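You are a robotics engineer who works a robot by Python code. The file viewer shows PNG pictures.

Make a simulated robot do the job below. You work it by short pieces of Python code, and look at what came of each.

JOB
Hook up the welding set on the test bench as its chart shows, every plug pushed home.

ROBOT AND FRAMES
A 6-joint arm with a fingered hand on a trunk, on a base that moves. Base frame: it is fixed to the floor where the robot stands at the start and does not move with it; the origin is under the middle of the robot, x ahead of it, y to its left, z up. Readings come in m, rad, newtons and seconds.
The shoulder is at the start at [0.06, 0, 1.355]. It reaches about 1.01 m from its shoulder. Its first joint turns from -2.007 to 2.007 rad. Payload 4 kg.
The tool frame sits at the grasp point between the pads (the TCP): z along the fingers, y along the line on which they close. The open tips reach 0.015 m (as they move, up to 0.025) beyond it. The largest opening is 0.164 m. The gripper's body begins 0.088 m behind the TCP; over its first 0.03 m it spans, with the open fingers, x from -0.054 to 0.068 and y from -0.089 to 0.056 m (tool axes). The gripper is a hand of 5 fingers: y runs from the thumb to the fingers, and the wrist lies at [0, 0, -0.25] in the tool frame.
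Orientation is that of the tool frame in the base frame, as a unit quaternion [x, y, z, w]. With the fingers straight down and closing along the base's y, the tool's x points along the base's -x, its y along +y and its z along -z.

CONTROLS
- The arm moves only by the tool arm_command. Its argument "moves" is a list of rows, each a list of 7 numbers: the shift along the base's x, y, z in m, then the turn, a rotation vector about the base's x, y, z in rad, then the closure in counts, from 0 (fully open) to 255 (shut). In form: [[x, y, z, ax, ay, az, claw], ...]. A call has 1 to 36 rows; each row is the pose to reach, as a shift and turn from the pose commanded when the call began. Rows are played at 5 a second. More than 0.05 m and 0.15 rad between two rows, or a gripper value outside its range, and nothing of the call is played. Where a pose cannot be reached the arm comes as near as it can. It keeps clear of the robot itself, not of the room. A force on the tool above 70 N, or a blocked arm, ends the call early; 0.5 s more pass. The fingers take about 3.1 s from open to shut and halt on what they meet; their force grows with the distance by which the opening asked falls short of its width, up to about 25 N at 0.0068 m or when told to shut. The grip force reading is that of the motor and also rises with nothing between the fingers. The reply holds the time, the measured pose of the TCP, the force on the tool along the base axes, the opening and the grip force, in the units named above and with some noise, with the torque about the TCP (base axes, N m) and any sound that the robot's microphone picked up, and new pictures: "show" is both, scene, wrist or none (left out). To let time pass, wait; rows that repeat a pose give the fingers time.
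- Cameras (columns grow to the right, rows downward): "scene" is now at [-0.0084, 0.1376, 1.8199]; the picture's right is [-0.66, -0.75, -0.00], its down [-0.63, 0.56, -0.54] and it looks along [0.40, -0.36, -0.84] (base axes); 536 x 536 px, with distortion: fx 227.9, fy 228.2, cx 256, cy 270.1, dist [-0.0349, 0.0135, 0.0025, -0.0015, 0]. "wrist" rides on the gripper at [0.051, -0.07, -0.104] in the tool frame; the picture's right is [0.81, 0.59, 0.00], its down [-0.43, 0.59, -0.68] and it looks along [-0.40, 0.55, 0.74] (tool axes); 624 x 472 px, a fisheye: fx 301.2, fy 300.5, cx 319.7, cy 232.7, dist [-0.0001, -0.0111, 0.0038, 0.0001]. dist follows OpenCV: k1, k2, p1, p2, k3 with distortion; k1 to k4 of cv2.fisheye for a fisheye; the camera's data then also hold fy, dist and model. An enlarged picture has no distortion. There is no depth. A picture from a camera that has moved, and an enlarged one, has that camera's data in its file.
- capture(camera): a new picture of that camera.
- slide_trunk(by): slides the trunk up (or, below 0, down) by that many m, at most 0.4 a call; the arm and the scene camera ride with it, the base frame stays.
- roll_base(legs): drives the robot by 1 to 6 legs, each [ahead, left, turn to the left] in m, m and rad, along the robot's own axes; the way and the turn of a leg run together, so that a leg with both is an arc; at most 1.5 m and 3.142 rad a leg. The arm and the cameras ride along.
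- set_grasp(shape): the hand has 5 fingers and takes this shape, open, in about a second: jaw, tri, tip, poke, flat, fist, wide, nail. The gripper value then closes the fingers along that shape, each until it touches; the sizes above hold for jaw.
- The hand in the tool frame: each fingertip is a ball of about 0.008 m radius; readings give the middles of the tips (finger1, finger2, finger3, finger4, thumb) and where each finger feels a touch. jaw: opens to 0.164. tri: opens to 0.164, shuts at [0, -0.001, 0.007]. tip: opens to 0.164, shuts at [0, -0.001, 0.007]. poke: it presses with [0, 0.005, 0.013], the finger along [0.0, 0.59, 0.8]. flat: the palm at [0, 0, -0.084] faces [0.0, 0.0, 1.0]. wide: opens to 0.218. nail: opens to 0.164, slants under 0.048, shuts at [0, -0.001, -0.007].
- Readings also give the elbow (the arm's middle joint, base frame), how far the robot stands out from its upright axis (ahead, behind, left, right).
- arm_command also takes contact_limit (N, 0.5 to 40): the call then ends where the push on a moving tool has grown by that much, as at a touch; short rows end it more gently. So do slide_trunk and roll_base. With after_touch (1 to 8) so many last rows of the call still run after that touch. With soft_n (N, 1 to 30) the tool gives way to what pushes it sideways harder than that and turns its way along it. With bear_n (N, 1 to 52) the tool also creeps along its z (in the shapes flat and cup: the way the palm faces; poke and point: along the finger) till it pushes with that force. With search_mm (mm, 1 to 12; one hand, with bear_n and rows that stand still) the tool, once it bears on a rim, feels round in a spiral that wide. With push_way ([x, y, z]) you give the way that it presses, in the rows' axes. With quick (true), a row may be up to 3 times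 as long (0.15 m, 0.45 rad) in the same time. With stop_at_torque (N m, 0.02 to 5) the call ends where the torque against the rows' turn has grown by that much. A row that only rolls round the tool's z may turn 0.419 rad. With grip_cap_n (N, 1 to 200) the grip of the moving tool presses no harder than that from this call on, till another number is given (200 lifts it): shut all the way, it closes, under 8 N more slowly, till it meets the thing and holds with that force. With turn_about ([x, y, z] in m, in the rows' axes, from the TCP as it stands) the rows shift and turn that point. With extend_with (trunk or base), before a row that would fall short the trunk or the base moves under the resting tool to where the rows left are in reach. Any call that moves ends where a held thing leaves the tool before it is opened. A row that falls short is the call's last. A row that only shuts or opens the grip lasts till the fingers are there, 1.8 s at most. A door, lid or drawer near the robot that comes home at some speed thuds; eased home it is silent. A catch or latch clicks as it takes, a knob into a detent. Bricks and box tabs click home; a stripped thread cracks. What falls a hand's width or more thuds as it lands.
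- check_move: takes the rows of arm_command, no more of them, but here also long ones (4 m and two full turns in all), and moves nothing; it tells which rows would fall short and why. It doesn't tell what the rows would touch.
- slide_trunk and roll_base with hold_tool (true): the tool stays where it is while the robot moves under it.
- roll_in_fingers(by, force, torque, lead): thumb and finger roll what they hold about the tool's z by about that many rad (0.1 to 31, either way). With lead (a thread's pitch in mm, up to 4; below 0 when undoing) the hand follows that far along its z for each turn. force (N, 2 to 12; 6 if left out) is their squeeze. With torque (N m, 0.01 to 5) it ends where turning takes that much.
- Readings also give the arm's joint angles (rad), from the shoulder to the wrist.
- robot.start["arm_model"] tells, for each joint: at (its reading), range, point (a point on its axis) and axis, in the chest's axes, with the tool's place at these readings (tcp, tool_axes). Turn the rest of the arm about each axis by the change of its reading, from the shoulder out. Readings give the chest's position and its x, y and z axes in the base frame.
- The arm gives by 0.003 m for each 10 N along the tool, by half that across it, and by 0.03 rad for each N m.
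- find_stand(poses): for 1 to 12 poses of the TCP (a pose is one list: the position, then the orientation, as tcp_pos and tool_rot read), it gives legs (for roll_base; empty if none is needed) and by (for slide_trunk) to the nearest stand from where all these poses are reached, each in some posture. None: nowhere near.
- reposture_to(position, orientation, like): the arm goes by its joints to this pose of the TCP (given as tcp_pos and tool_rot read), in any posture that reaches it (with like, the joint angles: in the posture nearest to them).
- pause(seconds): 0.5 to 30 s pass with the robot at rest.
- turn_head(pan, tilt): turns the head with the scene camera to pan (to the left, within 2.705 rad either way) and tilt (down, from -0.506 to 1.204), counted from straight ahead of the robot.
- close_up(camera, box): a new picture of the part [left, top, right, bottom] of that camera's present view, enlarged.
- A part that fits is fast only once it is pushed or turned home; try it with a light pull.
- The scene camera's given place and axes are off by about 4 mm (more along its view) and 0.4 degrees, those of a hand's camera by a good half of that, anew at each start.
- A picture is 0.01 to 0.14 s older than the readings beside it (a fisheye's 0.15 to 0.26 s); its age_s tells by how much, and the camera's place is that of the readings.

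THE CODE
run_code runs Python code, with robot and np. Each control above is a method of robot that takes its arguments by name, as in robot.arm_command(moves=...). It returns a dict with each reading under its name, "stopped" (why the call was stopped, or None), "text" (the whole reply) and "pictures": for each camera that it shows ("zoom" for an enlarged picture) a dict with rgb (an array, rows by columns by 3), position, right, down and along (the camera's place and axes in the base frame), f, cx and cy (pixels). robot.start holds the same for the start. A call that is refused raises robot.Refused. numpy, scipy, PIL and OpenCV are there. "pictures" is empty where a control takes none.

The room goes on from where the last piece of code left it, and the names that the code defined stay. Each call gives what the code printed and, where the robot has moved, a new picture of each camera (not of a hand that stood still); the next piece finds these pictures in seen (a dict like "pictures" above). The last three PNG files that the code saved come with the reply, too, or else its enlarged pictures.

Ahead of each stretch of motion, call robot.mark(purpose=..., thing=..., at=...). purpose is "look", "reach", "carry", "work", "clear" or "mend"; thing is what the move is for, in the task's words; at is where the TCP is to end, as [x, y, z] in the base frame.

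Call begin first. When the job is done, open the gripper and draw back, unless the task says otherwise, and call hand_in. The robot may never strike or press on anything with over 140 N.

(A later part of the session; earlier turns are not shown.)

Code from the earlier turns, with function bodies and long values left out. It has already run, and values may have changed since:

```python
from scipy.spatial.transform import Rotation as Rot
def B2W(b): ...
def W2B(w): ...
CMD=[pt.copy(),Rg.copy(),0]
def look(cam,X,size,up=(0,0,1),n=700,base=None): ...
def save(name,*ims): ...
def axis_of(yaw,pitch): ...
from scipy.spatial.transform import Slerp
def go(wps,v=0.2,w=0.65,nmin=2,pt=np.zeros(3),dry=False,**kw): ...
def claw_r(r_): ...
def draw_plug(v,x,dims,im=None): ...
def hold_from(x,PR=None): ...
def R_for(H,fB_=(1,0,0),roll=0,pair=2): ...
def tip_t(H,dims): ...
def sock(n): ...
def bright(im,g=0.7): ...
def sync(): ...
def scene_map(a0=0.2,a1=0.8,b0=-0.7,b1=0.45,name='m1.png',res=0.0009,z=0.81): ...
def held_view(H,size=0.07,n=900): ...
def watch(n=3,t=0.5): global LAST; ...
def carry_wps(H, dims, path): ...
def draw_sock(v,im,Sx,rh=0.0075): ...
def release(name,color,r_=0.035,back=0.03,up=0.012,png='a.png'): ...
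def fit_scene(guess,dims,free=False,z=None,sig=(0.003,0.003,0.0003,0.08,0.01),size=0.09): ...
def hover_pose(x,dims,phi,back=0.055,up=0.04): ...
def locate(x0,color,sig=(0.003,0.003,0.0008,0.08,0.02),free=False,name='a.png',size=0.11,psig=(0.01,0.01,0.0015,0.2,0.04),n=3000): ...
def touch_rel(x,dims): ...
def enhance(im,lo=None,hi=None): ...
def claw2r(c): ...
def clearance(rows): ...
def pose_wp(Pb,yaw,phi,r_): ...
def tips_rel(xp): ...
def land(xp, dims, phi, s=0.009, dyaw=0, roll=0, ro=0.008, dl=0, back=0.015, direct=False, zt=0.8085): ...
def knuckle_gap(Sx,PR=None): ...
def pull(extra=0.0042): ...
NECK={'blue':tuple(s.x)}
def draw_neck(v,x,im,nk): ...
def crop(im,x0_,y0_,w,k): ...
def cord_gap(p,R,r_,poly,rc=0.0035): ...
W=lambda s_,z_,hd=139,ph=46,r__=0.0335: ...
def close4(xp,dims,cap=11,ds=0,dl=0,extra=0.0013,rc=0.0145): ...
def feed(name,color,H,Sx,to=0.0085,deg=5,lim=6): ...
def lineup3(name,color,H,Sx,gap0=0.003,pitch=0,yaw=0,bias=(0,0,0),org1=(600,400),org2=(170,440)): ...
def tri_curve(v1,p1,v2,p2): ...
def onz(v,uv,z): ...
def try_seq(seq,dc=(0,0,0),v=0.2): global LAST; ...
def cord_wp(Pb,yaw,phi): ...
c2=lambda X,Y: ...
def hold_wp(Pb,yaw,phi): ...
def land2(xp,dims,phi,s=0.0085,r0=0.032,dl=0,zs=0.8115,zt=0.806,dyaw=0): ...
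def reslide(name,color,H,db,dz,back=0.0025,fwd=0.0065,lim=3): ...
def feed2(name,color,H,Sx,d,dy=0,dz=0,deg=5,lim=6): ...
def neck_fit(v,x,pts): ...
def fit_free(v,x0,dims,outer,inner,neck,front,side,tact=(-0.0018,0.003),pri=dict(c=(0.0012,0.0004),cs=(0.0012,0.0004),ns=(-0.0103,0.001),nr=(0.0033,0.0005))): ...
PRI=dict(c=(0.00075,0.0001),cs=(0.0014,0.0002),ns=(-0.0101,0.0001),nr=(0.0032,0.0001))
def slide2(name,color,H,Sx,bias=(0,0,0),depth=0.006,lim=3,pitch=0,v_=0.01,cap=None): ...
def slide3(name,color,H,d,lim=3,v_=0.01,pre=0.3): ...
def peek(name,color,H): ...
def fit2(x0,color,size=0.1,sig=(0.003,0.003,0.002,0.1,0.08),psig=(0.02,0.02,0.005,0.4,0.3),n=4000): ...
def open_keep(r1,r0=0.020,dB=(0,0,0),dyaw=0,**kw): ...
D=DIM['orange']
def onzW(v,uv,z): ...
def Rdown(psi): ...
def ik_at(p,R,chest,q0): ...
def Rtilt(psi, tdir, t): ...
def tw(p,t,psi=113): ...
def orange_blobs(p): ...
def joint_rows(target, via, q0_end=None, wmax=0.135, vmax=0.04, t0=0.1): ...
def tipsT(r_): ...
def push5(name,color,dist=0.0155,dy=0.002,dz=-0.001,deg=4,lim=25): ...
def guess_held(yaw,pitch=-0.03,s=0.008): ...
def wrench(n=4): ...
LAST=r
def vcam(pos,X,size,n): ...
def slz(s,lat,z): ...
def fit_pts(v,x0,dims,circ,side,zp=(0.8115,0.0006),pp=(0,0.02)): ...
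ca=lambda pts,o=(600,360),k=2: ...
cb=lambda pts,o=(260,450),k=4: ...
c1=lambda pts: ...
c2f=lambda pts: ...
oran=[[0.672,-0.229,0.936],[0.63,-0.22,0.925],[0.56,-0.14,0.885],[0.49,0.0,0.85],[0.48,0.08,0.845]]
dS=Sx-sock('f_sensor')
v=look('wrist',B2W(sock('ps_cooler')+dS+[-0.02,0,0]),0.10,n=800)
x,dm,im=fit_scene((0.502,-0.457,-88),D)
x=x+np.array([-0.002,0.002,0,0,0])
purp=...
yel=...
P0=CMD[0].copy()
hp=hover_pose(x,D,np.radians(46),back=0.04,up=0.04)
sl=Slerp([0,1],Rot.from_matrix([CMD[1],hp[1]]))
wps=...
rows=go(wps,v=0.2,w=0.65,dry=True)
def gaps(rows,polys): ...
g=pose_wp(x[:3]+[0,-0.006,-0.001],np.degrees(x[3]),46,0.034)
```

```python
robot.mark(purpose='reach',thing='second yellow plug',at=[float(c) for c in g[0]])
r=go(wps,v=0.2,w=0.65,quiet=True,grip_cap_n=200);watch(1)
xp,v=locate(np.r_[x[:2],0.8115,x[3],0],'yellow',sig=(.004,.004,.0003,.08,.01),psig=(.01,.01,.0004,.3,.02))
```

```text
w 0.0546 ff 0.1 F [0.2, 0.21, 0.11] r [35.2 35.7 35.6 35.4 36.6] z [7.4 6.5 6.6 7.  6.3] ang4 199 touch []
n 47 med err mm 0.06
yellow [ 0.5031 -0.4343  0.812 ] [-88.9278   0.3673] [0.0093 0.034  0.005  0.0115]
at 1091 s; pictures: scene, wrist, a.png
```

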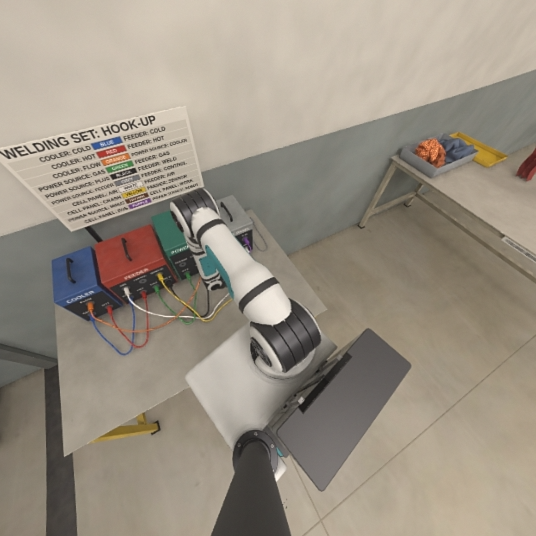

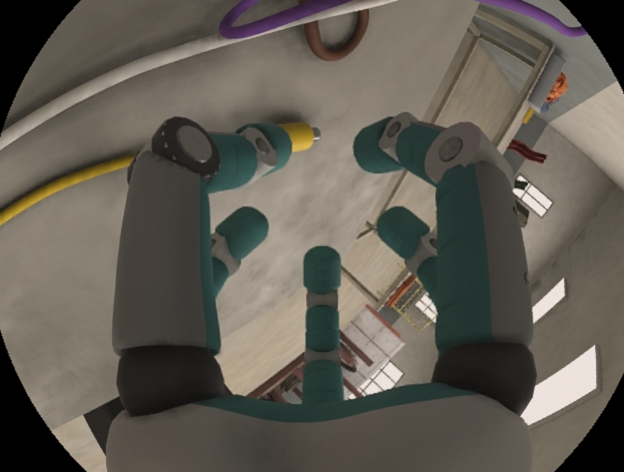

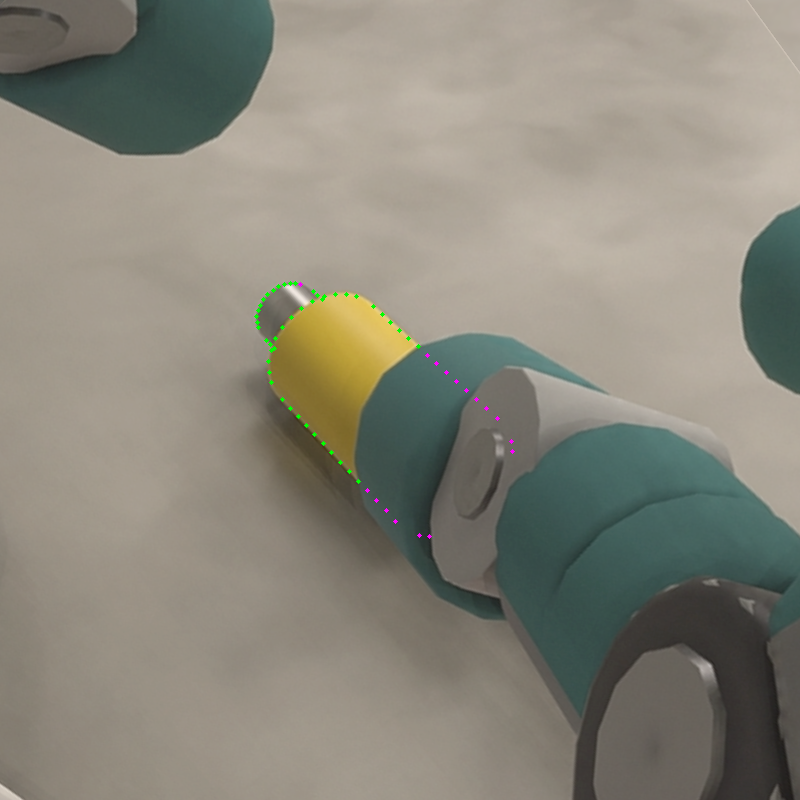

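```python
land(xp,D,np.radians(46),s=0.007,ro=0.005,zt=0.8075)
watch(1)
xq,v=locate(np.r_[xp[:2]+[0,-0.003],0.8105,xp[3],0],'yellow',size=0.09,sig=(.003,.003,.0005,.1,.01),psig=(.01,.01,.0008,.3,.02));tips_rel(xq)
```

```text
STOPPED stopped in row 4: the force on the tool changed by as much as was asked; the commanded pose now lies on the row's line, as far along as the tool got
tips (s,l,z) [[4.7, -19.7, 808.6], [4.1, 18.3, 809.6]] r [30.8 32.9 32.  32.5 32.3] F [0.9, 0.4, 1.9] touch z [None, None, None, np.float64(799.7), np.float64(800.2)]
w 0.0494 ff 0.0 F [-0.02, -0.06, 1.62] r [30.8 32.9 32.  32.5 32.3] z [5.9 7.4 6.5 6.6 5.5] ang4 198 touch [0, 0, 0, 1, 1]
n 53 med err mm 0.05
yellow [ 0.5041 -0.4363  0.8115] [-89.1073  -0.2644] [0.0093 0.034  0.005  0.0115]
tips (s,l,z) [[2.8, -20.7, 808.5], [2.1, 17.3, 809.6]] r [30.8 32.9 32.  32.5 32.3] F [1.3, 0.3, 2.1] touch z [None, None, None, np.float64(799.5), np.float64(799.6)]
at 1094 s; pictures: scene, wrist, a.png
```

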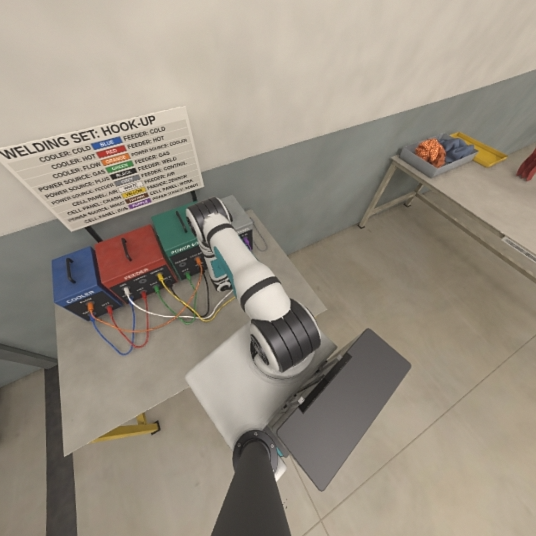

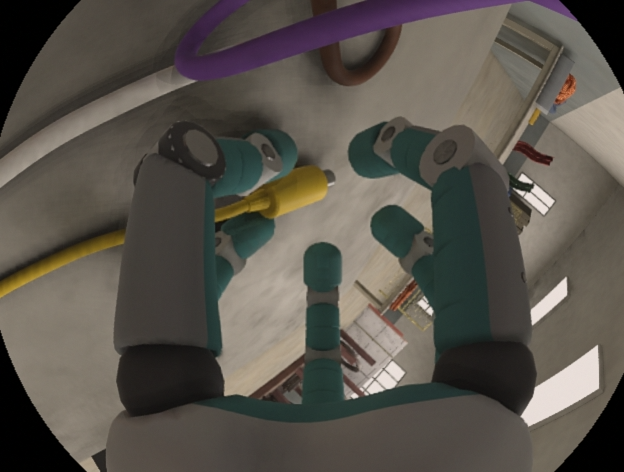

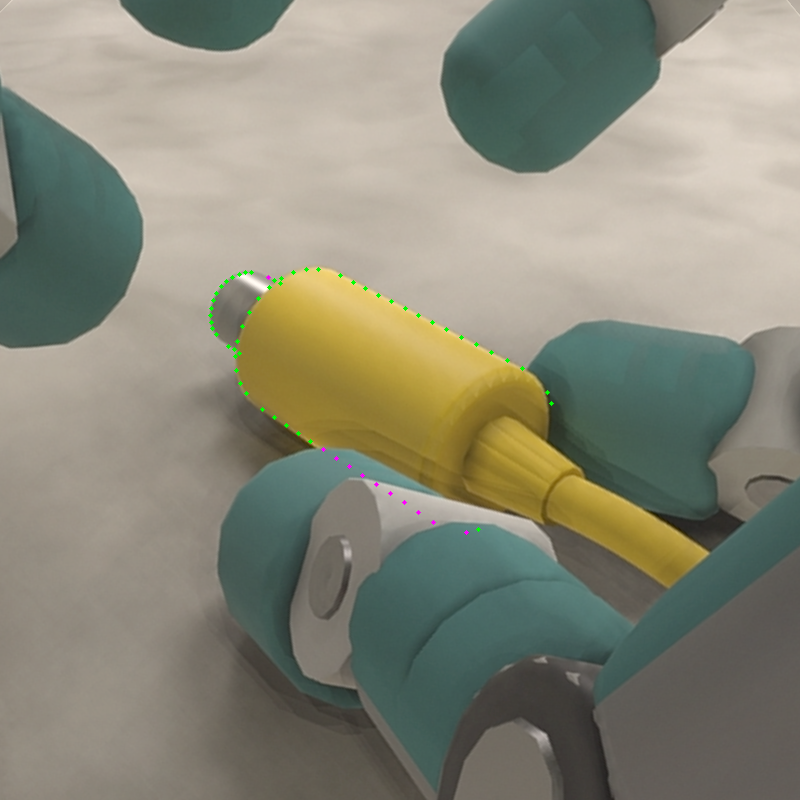

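```python
close4(xq,D,cap=11,ds=0.0021,dl=0.0,extra=0.001)
x0=guess_held(xq[3]+0.08,s=0.009);H=hold_from(x0);v,x0=held_view(H,size=0.06,n=1000);E=enhance(v['rgb']);save('a.png',draw_plug(v,x0,D,E));save('b.png',crop(E,600,400,380,2),crop(E,200,440,190,4))
```

```text
w 0.0285 ff 8.1 F [0.3, 0.79, 2.09] r [ 8.5 10.   9.4 21.3 22.4] z [2.2 3.2 2.5 3.8 5.3] ang4 182 touch [0, 0, 0, 1, 1]
tips (s,l,z) [[11.8, -18.2, 812.4], [9.2, 11.9, 807.8]] r [ 8.5 10.   9.4 21.3 22.4] F [-0.3, 0.8, 1.8] touch z [None, None, None, np.float64(812.0), np.float64(806.8)]
at 1098 s; pictures: scene, wrist, a.png, b.png
```

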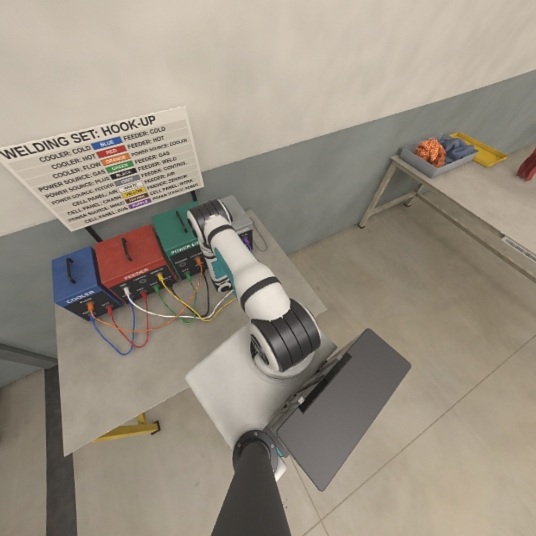

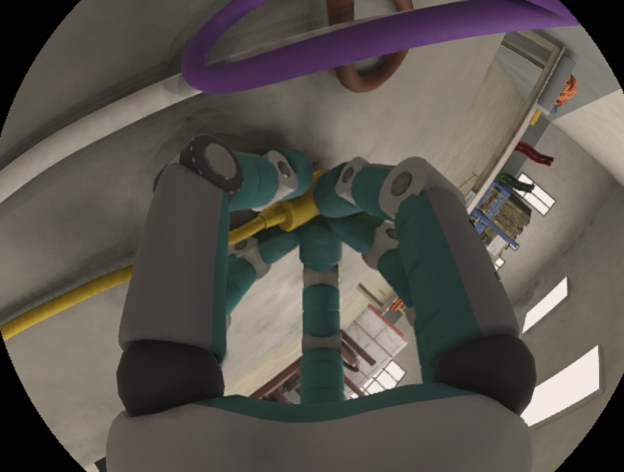

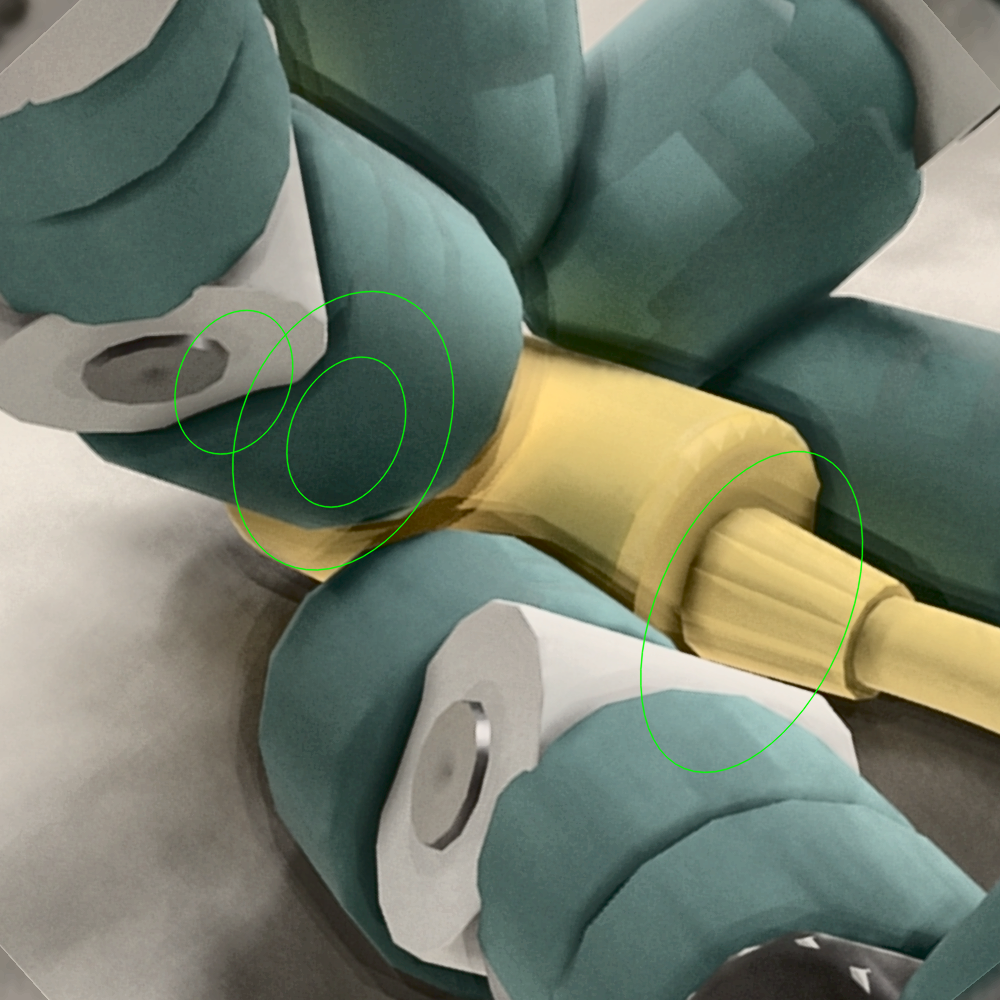

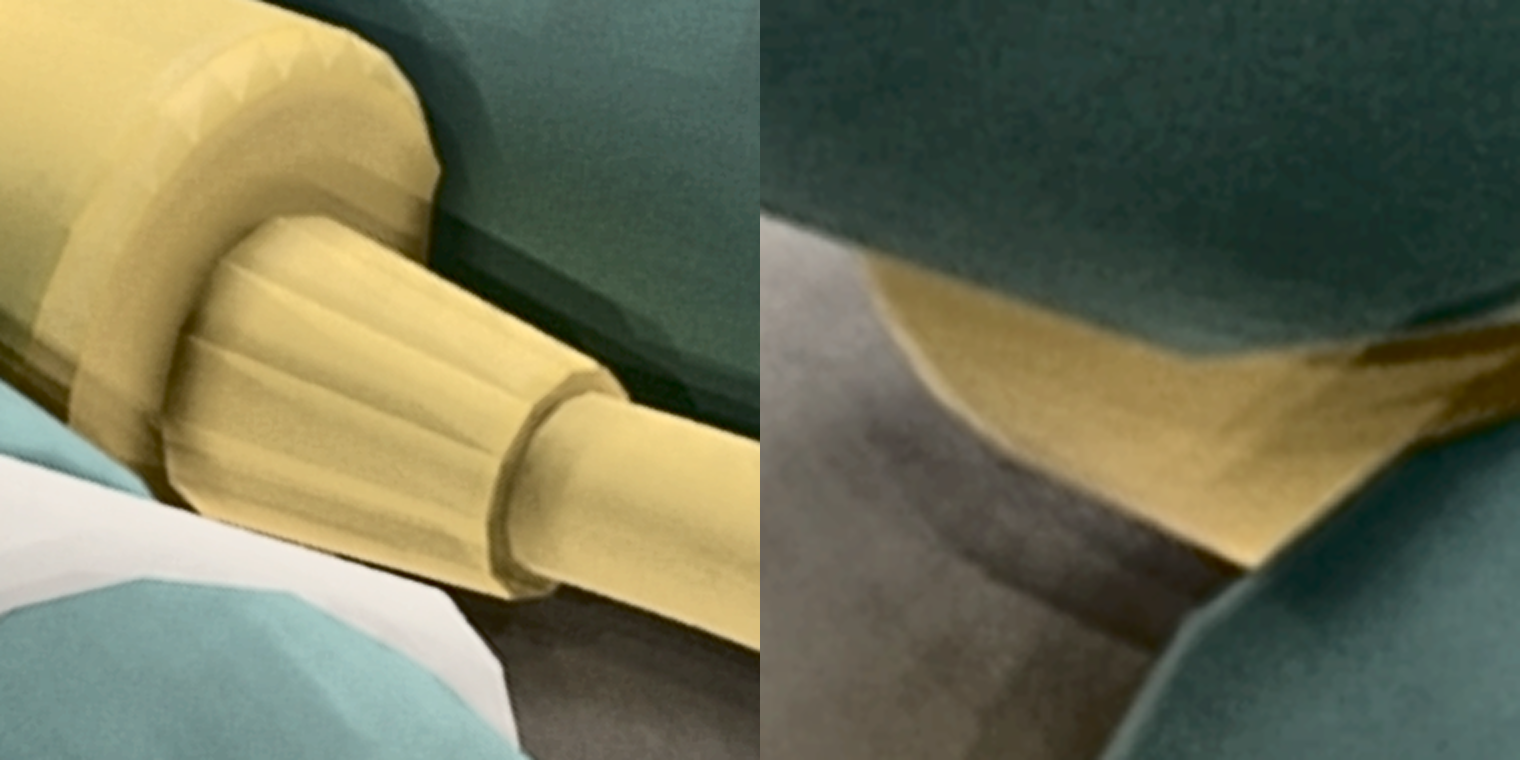

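```python
Sx=sock('c_crash')+np.array([-0.0029,0.0036,0.0015])
xa,sh=fit_free(v,x0,D,c1([(285,20),(200,60),(135,115),(75,215),(35,330)]),c1([(415,95),(440,168),(432,250),(260,98),(185,165),(120,260),(85,345),(68,415)]),c1([(595,368),(555,385),(512,435),(487,505),(488,570),(515,600)]),c2f([(865,270),(895,340),(945,405),(1000,448)]),[(535,338),(640,372)]+c1([(280,4),(345,27)])+c2f([(1100,497),(1230,562)]),tact=(-0.003,0.001),pri=PRI)
touch_rel(xa,D);H=hold_from(xa)
sync()
wps=carry_wps(H,D,[([0.478,-0.425,0.835],-80,0),([0.48,-0.415,0.90],-50,0),([0.53,-0.415,0.955],-15,0),([0.60,-0.416,0.955],0,2),(Sx+[-0.0635,0,-0.002],0,3)])
rows=go(wps,v=0.12,w=0.5,pt=H[0],dry=True);print(clearance(rows).min(0));print(gaps(rows,[purp]))
```

```text
rms 1.05 sd [0.0005 0.0005 0.0004 0.0104 0.008  0.0001 0.0002 0.0002 0.0001] shape [ 0.85  1.4  -9.88  3.25]
plug [ 0.5042 -0.4393  0.8135] [-82.4308  -2.2478] tips s [17.7 23.3 15.7  6.6  7.8] radial [12.  17.4 16.4 19.1 12.3] phi_eff 48
tip-S [-0.2039 -0.0686 -0.1248]
tips (s,l,u) [[17.7, 5.1, 10.9], [23.3, -4.3, 16.8], [15.7, -12.7, 10.4], [6.6, -19.1, -0.9], [7.8, 11.1, -5.4]]
touch (s,l,u) [None, None, None, [7.2, -13.0, -1.3], [8.6, 5.7, -6.4]]
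rows 20 maxerr 6.900923299238042e-06 margins [1.4262 1.3019 0.2285 1.2629 0.3451 2.1334] min|q6| 0.8077819243646558 end [ 0.4939  1.1145  1.9953 -0.161  -0.8641  0.635 ]
[0.0017 0.0215]
[(9.6,), (28.8,), (42.9,), (59.1,), (65.7,), (73.3,), (78.9,), (82.6,), (85.4,), (88.4,), (88.6,), (88.0,), (84.4,), (77.3,), (65.2,), (52.7,), (44.8,), (32.6,), (23.6,), (19.7,)]
at 1098 s; pictures: none, as the robot has not moved
```

```python
robot.mark(purpose='carry',thing='yellow plug to CELL PANEL: CRASH',at=[float(c) for c in wps[-1][0]])
r=go(wps,v=0.12,w=0.5,pt=H[0],quiet=True);watch(2)
dS=np.array([-0.0029,0.0036,0.0015])
Sx,v,x0=peek('c_crash','yellow',H)
```

```text
w 0.0291 ff 5.2 F [-0.19, 0.42, 0.25] r [10.6 12.4 12.2 20.9 24. ] z [3.4 3.  2.8 4.1 5.8] ang4 183 touch [0, 0, 0, 1, 1]
w 0.0282 ff 4.3 F [-0.08, 0.23, -0.31] r [10.6 12.2 12.2 20.9 24. ] z [3.4 3.5 2.8 4.1 5.8] ang4 183 touch [0, 0, 0, 1, 1]
w 0.0282 ff 5.7 F [0.2, 0.12, -0.02] r [10.6 12.2 12.2 20.9 24. ] z [3.4 3.5 2.8 4.1 5.8] ang4 183 touch [0, 0, 0, 1, 1]
rings shift [-0.0024  0.0052  0.0011] {'c_work': (49, 0.12), 'c_air': (0, None), 'c_crash': (36, 0.18), 'c_bus': (23, 0.04)}
own ring [-0.0027  0.0051  0.0011] [(34, 0.04)]
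tip-S if unmoved in hand [-0.0188 -0.0024 -0.0021] finger gaps [33.6 26.3 36.2 46.  45.1] phi 50.5
at 1104 s; pictures: scene, wrist, a.png, b.png
```

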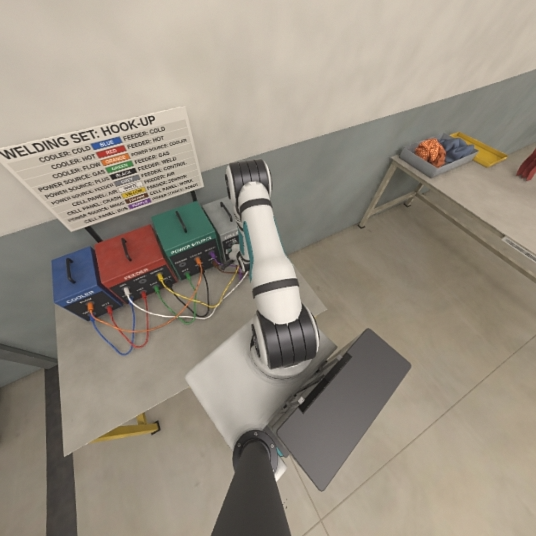

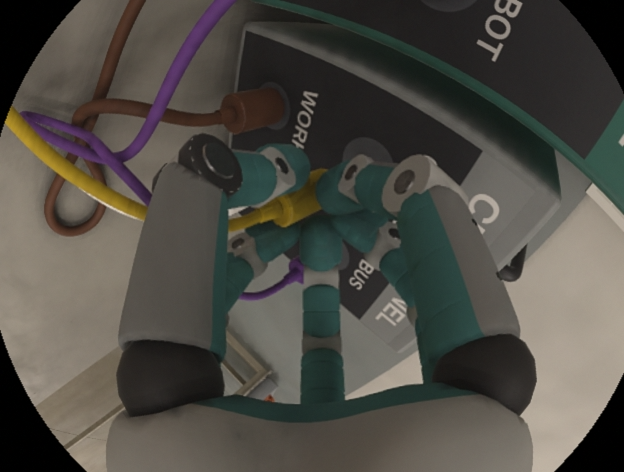

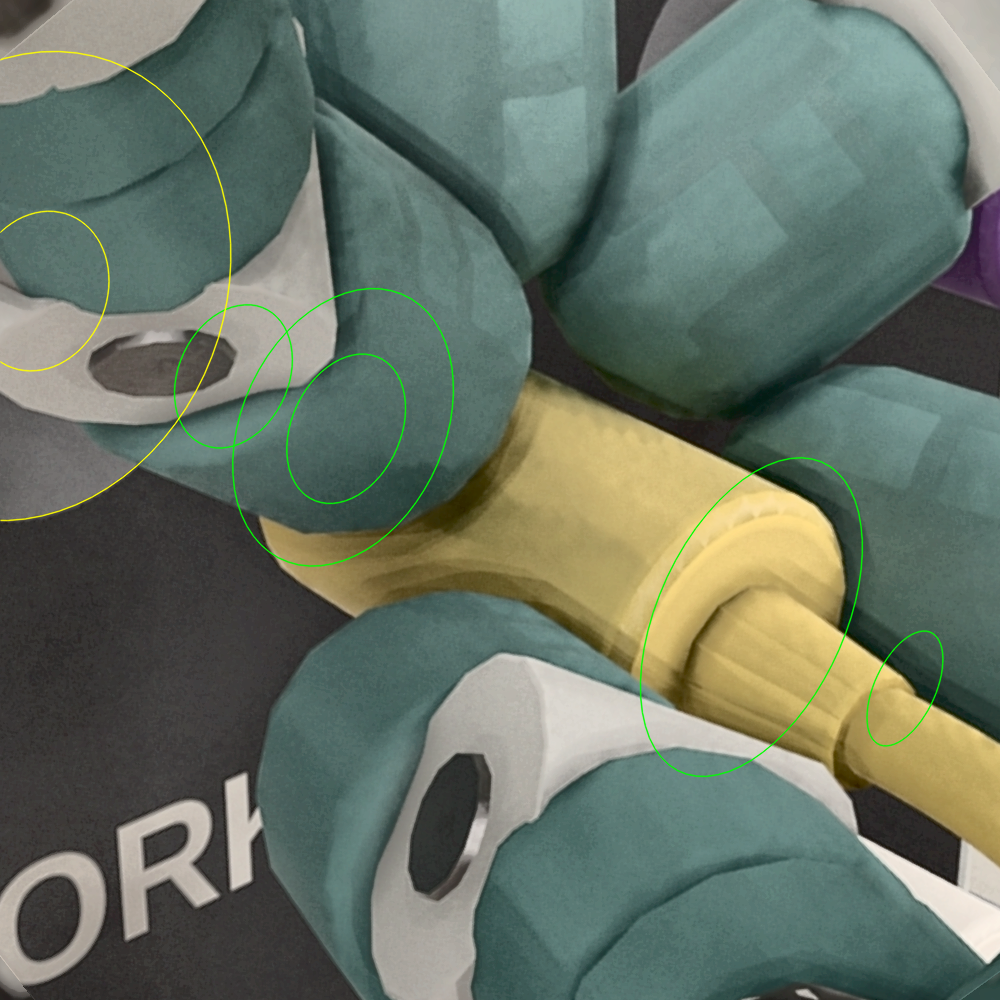

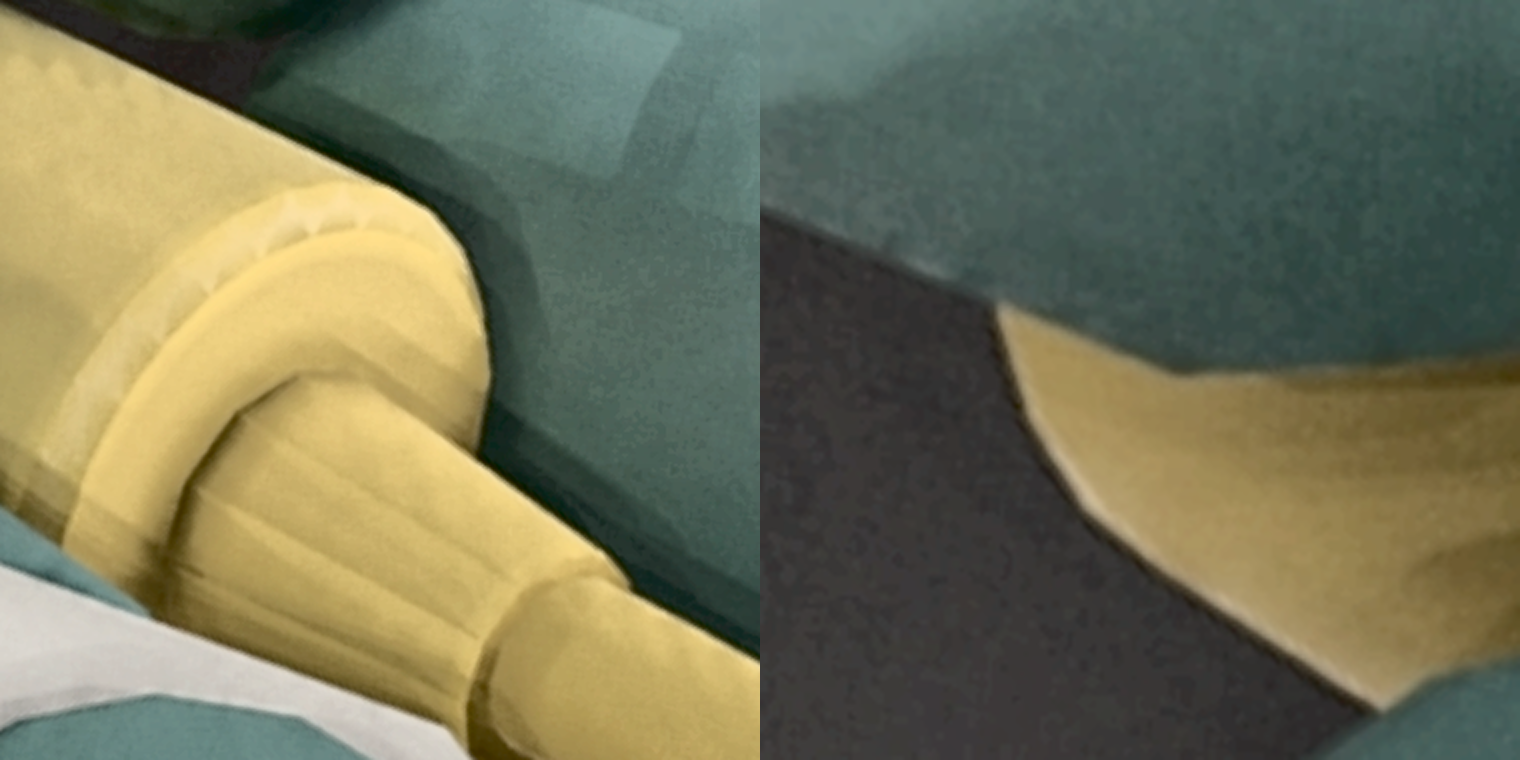

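```python
xa,sh=fit_free(v,x0,D,c1([(320,182),(250,205),(185,250),(110,330),(50,430)]),c1([(460,245),(485,305),(492,375),(300,243),(220,290),(150,370),(90,470),(65,540)]),c1([(595,550),(555,560),(505,600),(472,660),(460,720)]),c2f([(998,320),(1022,410),(1080,505),(1140,558)]),c1([(20,18),(200,98),(380,182)])+c2f([(1220,612),(1370,708)]),tact=(-0.003,0.001),pri=PRI)
touch_rel(xa,D);H=hold_from(xa);save('a.png',draw_sock(v,draw_neck(v,xa,draw_plug(v,xa,D,enhance(v['rgb'])),NECK['yellow']),Sx,0.0058))
for pt_ in (4,6,8,10,12):
    Ri=R_for(H,W2B(axis_of(0,np.radians(pt_))));print(pt_,knuckle_gap(Sx,(B2W(Sx)-Ri@tip_t(H,D),Ri)))
print(CMD[2])
```

```text
rms 1.04 sd [0.0005 0.0006 0.0004 0.0095 0.0073 0.0001 0.0002 0.0002 0.0001] shape [ 0.76  1.25 -9.67  3.25]
plug [ 0.6497 -0.4155  0.9299] [-4.1011  2.7501] tips s [19.7 25.7 18.7  8.6  7. ] radial [14.7 20.4 20.6 19.3 12.2] phi_eff 48
tip-S [-0.0193 -0.0044 -0.004 ]
tips (s,l,u) [[19.7, 6.9, 13.0], [25.7, -3.7, 20.1], [18.7, -15.2, 14.0], [8.6, -19.3, 0.9], [7.0, 11.1, -5.1]]
touch (s,l,u) [None, None, None, [8.8, -12.7, -1.3], [7.6, 5.4, -4.6]]
4 [15.1  7.6 16.2 25.4 26.5]
6 [15.5  8.8 16.6 25.3 26.2]
8 [15.8 10.1 16.9 25.1 25.9]
10 [16.1 11.2 17.3 25.  25.5]
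12 [16.4 12.  17.6 24.7 25.1]
235.0
at 1104 s; pictures: a.png
```

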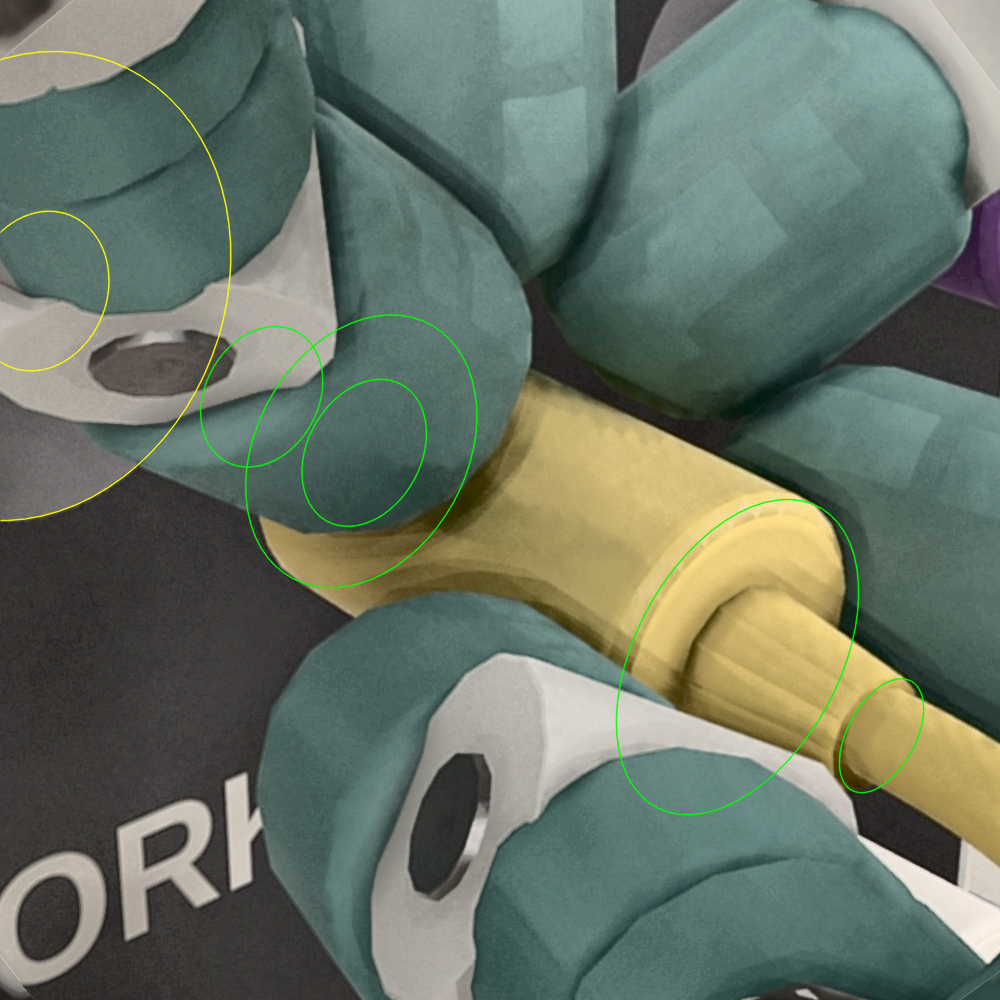

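```python
dS=Sx-sock('c_crash')
Sx,v,x0=lineup3('c_crash','yellow',H,Sx,gap0=0.003,pitch=6,yaw=0,bias=(0,0.0005,0),org2=(200,440))
```

```text
w 0.0282 ff 5.2 F [0.0, -0.01, -0.22] r [10.6 12.2 12.2 20.9 24. ] z [3.4 3.5 2.8 4.1 5.8] ang4 183 touch [0, 0, 0, 1, 1]
rings shift [-0.0038  0.0037  0.0031] {'c_work': (50, 0.04), 'c_air': (8, 0.05), 'c_crash': (25, 0.21)}
own ring [-0.0039  0.0034  0.003 ] [(25, 0.03)]
e [-0.002   0.0003  0.0024] [17.5 11.  18.6 27.2 28.2] 54.435793566659086
at 1105 s; pictures: scene, wrist, b.png, c.png
```

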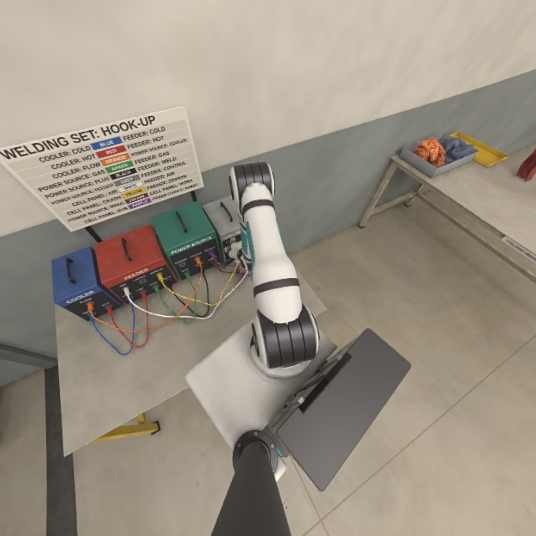

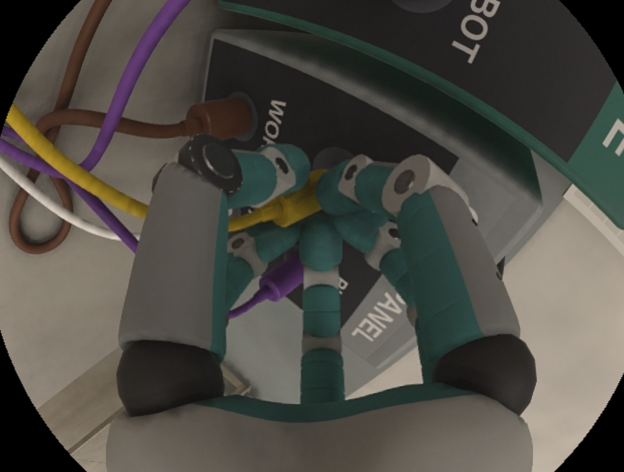

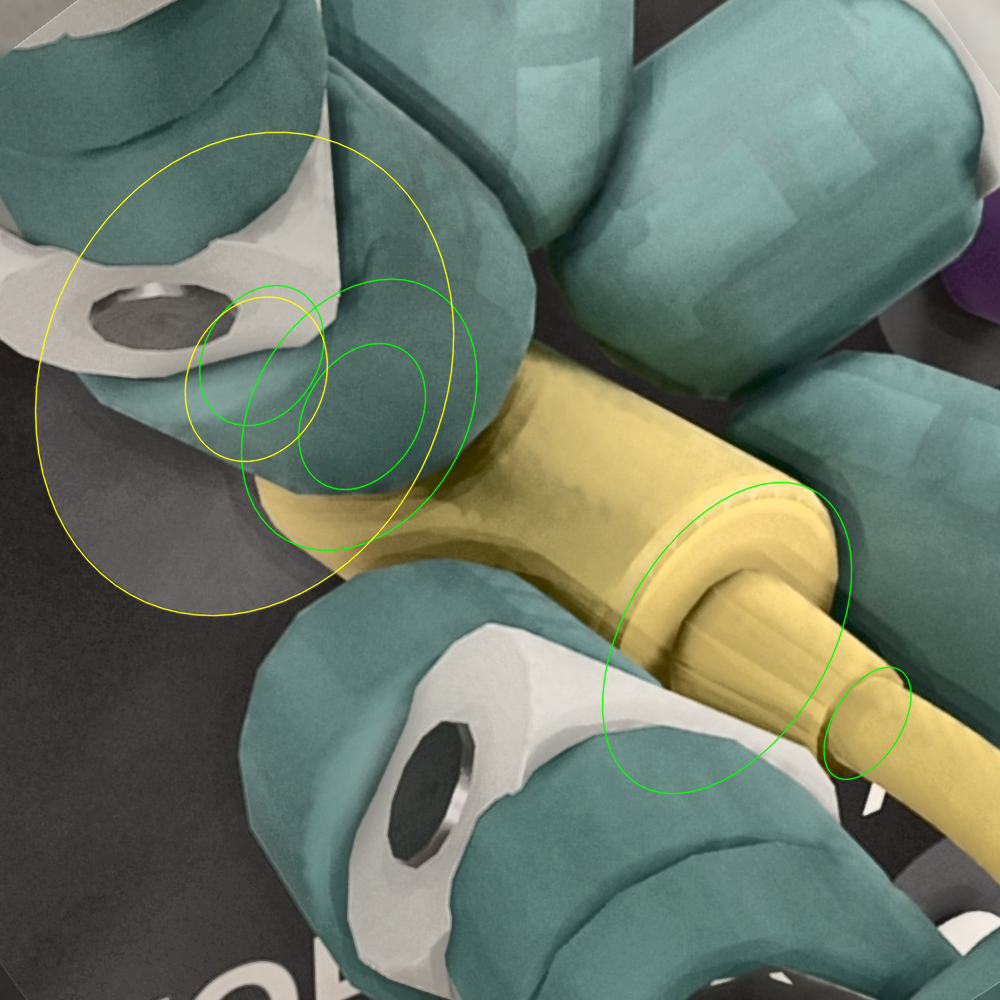

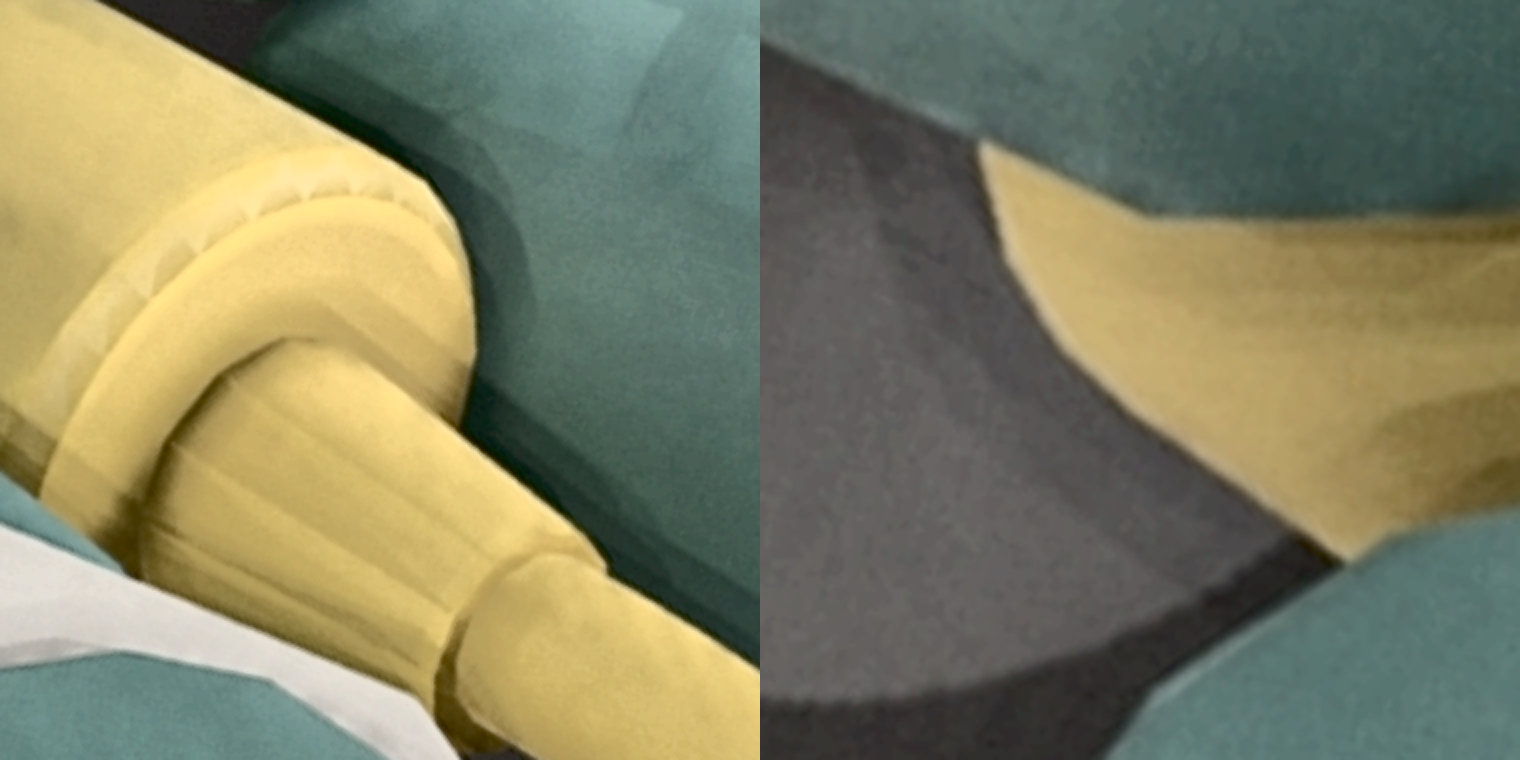

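```python
dS=Sx-sock('c_crash')
Sx,v,x0=slide3('c_crash','yellow',H,[0.0065,0.0002,-0.0021],lim=2.5,pre=0.1)
```

```text
STOPPED stopped in row 5: the force on the tool changed by as much as was asked; the commanded pose now lies on the row's line, as far along as the tool got
F [-1.5935  0.2658 -0.8   ]
w 0.0284 ff 8.0 F [-1.06, -0.51, -0.39] r [ 7.9 11.2  9.3 21.4 22.3] z [2.2 3.2 2.4 4.2 4.8] ang4 182 touch [0, 0, 0, 1, 1]
rings shift [-0.0028  0.004   0.0026] {'c_work': (49, 0.03), 'c_air': (10, 0.14)}
own ring [-0.0028  0.0037  0.0023] [(20, 0.03)]
tip-S if unmoved in hand [ 0.0018  0.0018 -0.0005] finger gaps [15.6  7.8 15.8 23.3 24.3] phi 54.3
at 1108 s; pictures: scene, wrist, a.png, b.png
```

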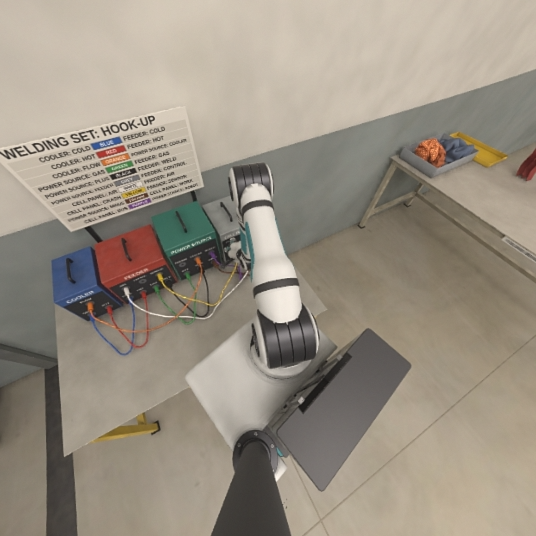

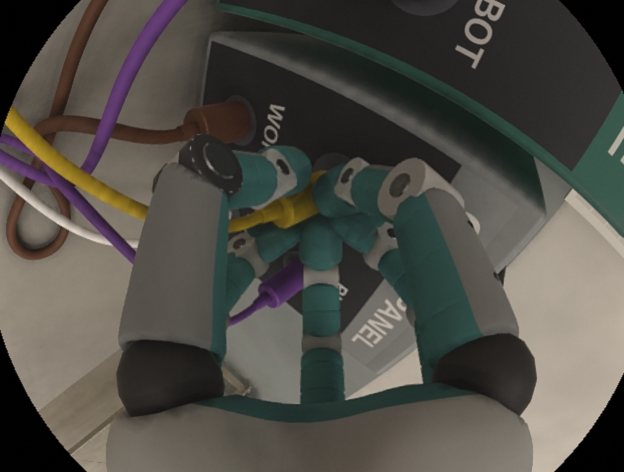

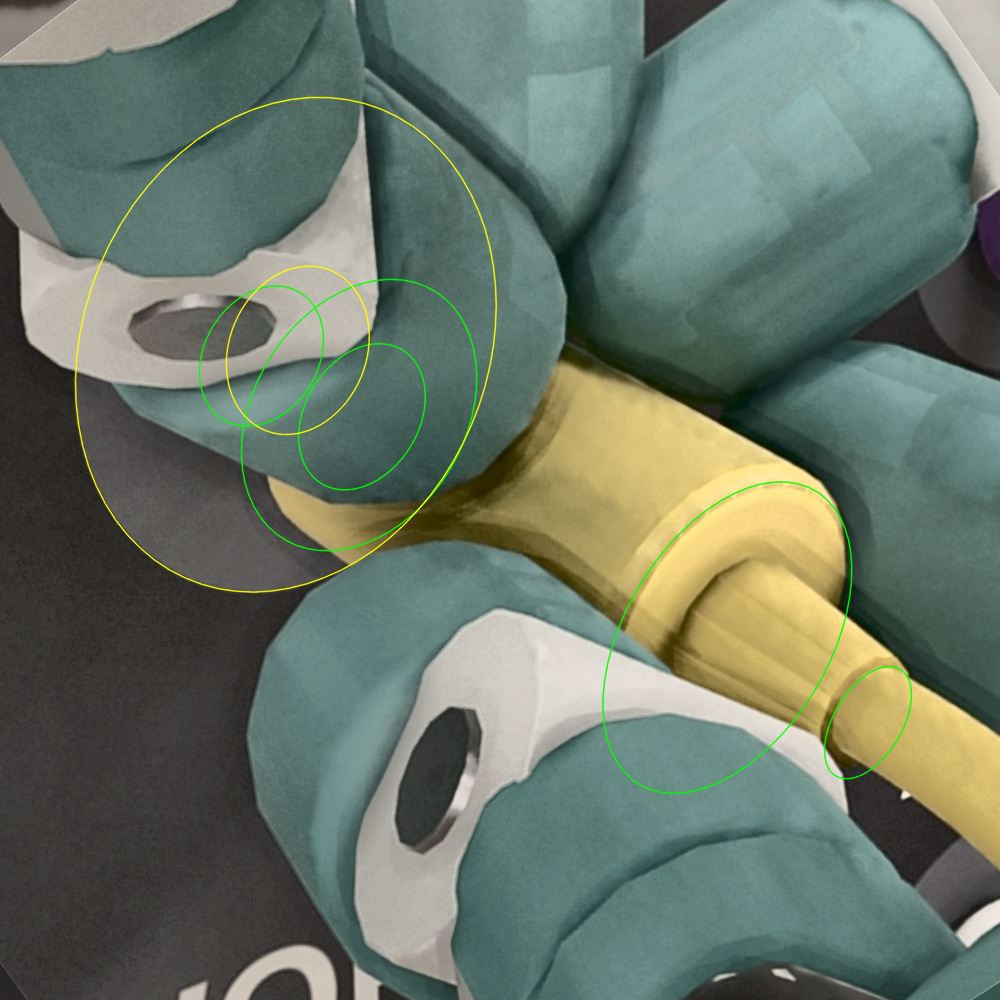

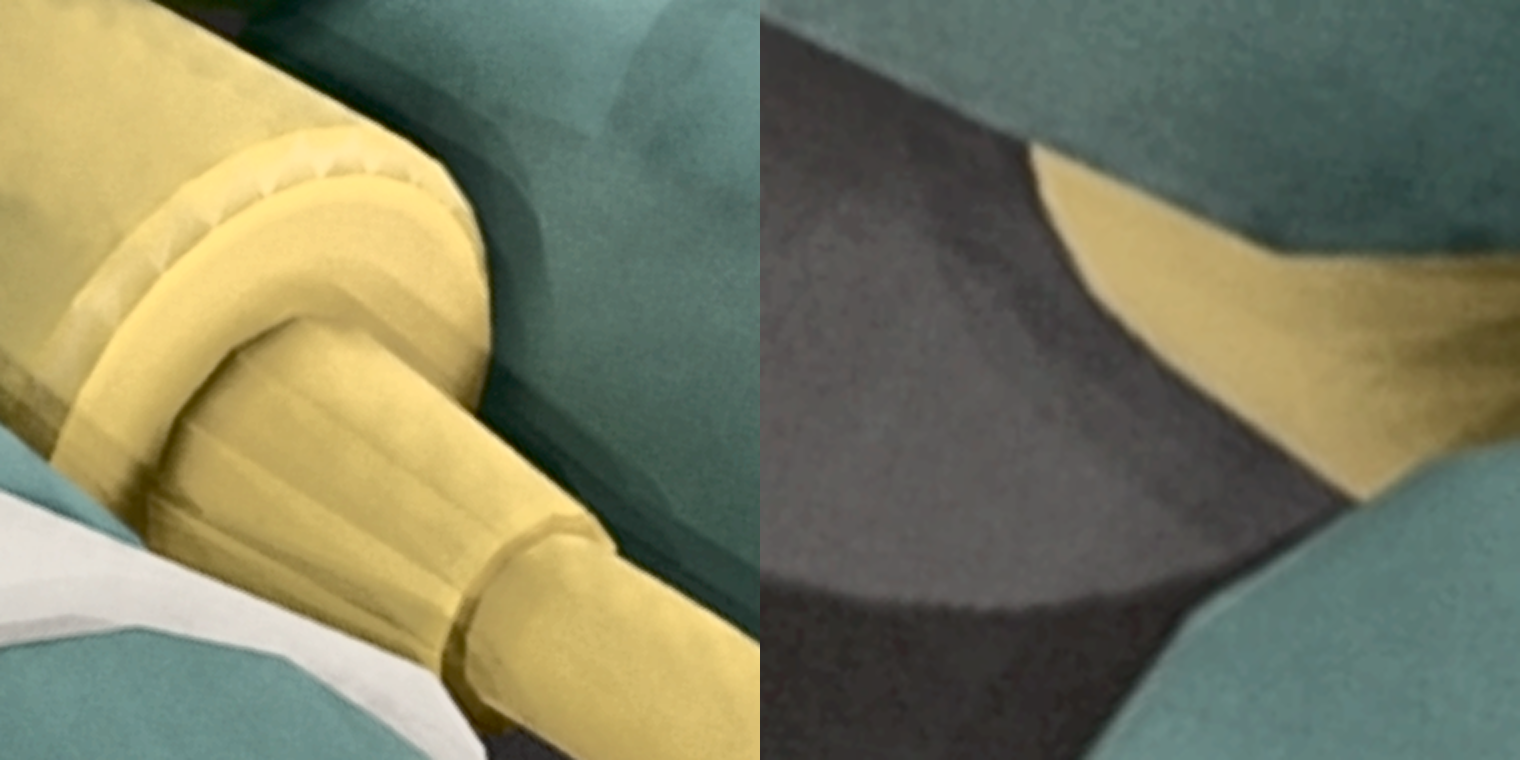

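```python
xa,sh=fit_free(v,x0,D,c1([(320,125),(250,148),(185,188),(110,258),(45,350)]),c1([(460,215),(484,265),(492,345),(300,183),(220,222),(150,295),(85,390),(55,455)]),c1([(585,510),(545,515),(490,555),(455,605),(440,670)]),c2f([(1030,160),(1048,215),(1090,290),(1150,350)]),c1([(190,12),(280,66),(385,128)])+c2f([(1220,402),(1350,495)]),tact=(-0.003,0.001),pri=PRI)
touch_rel(xa,D)
```

```text
rms 0.88 sd [0.0007 0.0006 0.0004 0.0106 0.0083 0.0001 0.0002 0.0002 0.0001] shape [ 0.84  1.16 -9.86  3.24]
plug [ 0.6707 -0.4143  0.9326] [-1.0071  6.3167] tips s [17.6 24.9 17.8  9.   7. ] radial [13.1 19.1 17.2 19.5 11.5] phi_eff 48
tip-S [0.0018 0.0006 0.0002]
tips (s,l,u) [[17.6, 5.1, 12.0], [24.9, -3.2, 18.9], [17.8, -12.0, 12.4], [9.0, -19.5, 0.1], [7.0, 10.8, -3.8]]
touch (s,l,u) [None, None, None, [9.3, -13.3, -1.2], [7.0, 5.0, -4.3]]
at 1108 s; pictures: none, as the robot has not moved
```

```python
H=hold_from(xa)
Sx,g=feed2('c_crash','yellow',H,Sx,0.0048,0.0,0.0022,deg=5);print(g,W2B(LAST['mean force']))
```

```text
w 0.0278 ff 11.2 F [-3.38, 0.68, -0.37] r [ 8.   8.3  9.5 19.2 22.3] z [2.5 1.5 2.5 4.2 4.8] ang4 184 touch [0, 0, 0, 1, 1]
rings shift [-0.0033  0.005   0.0033] {'c_work': (44, 0.02), 'c_air': (0, None)}
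own ring [-0.0033  0.0046  0.0031] [(18, 0.02)]
gaps [13.8 10.4 14.2 19.6 20.8] phi 59.17567472267721 rear-S [-0.0401  0.0011 -0.0024]
0.006142280973234576 [-3.4472 -0.0576 -0.37  ]
at 1109 s; pictures: scene, wrist, b.png
```

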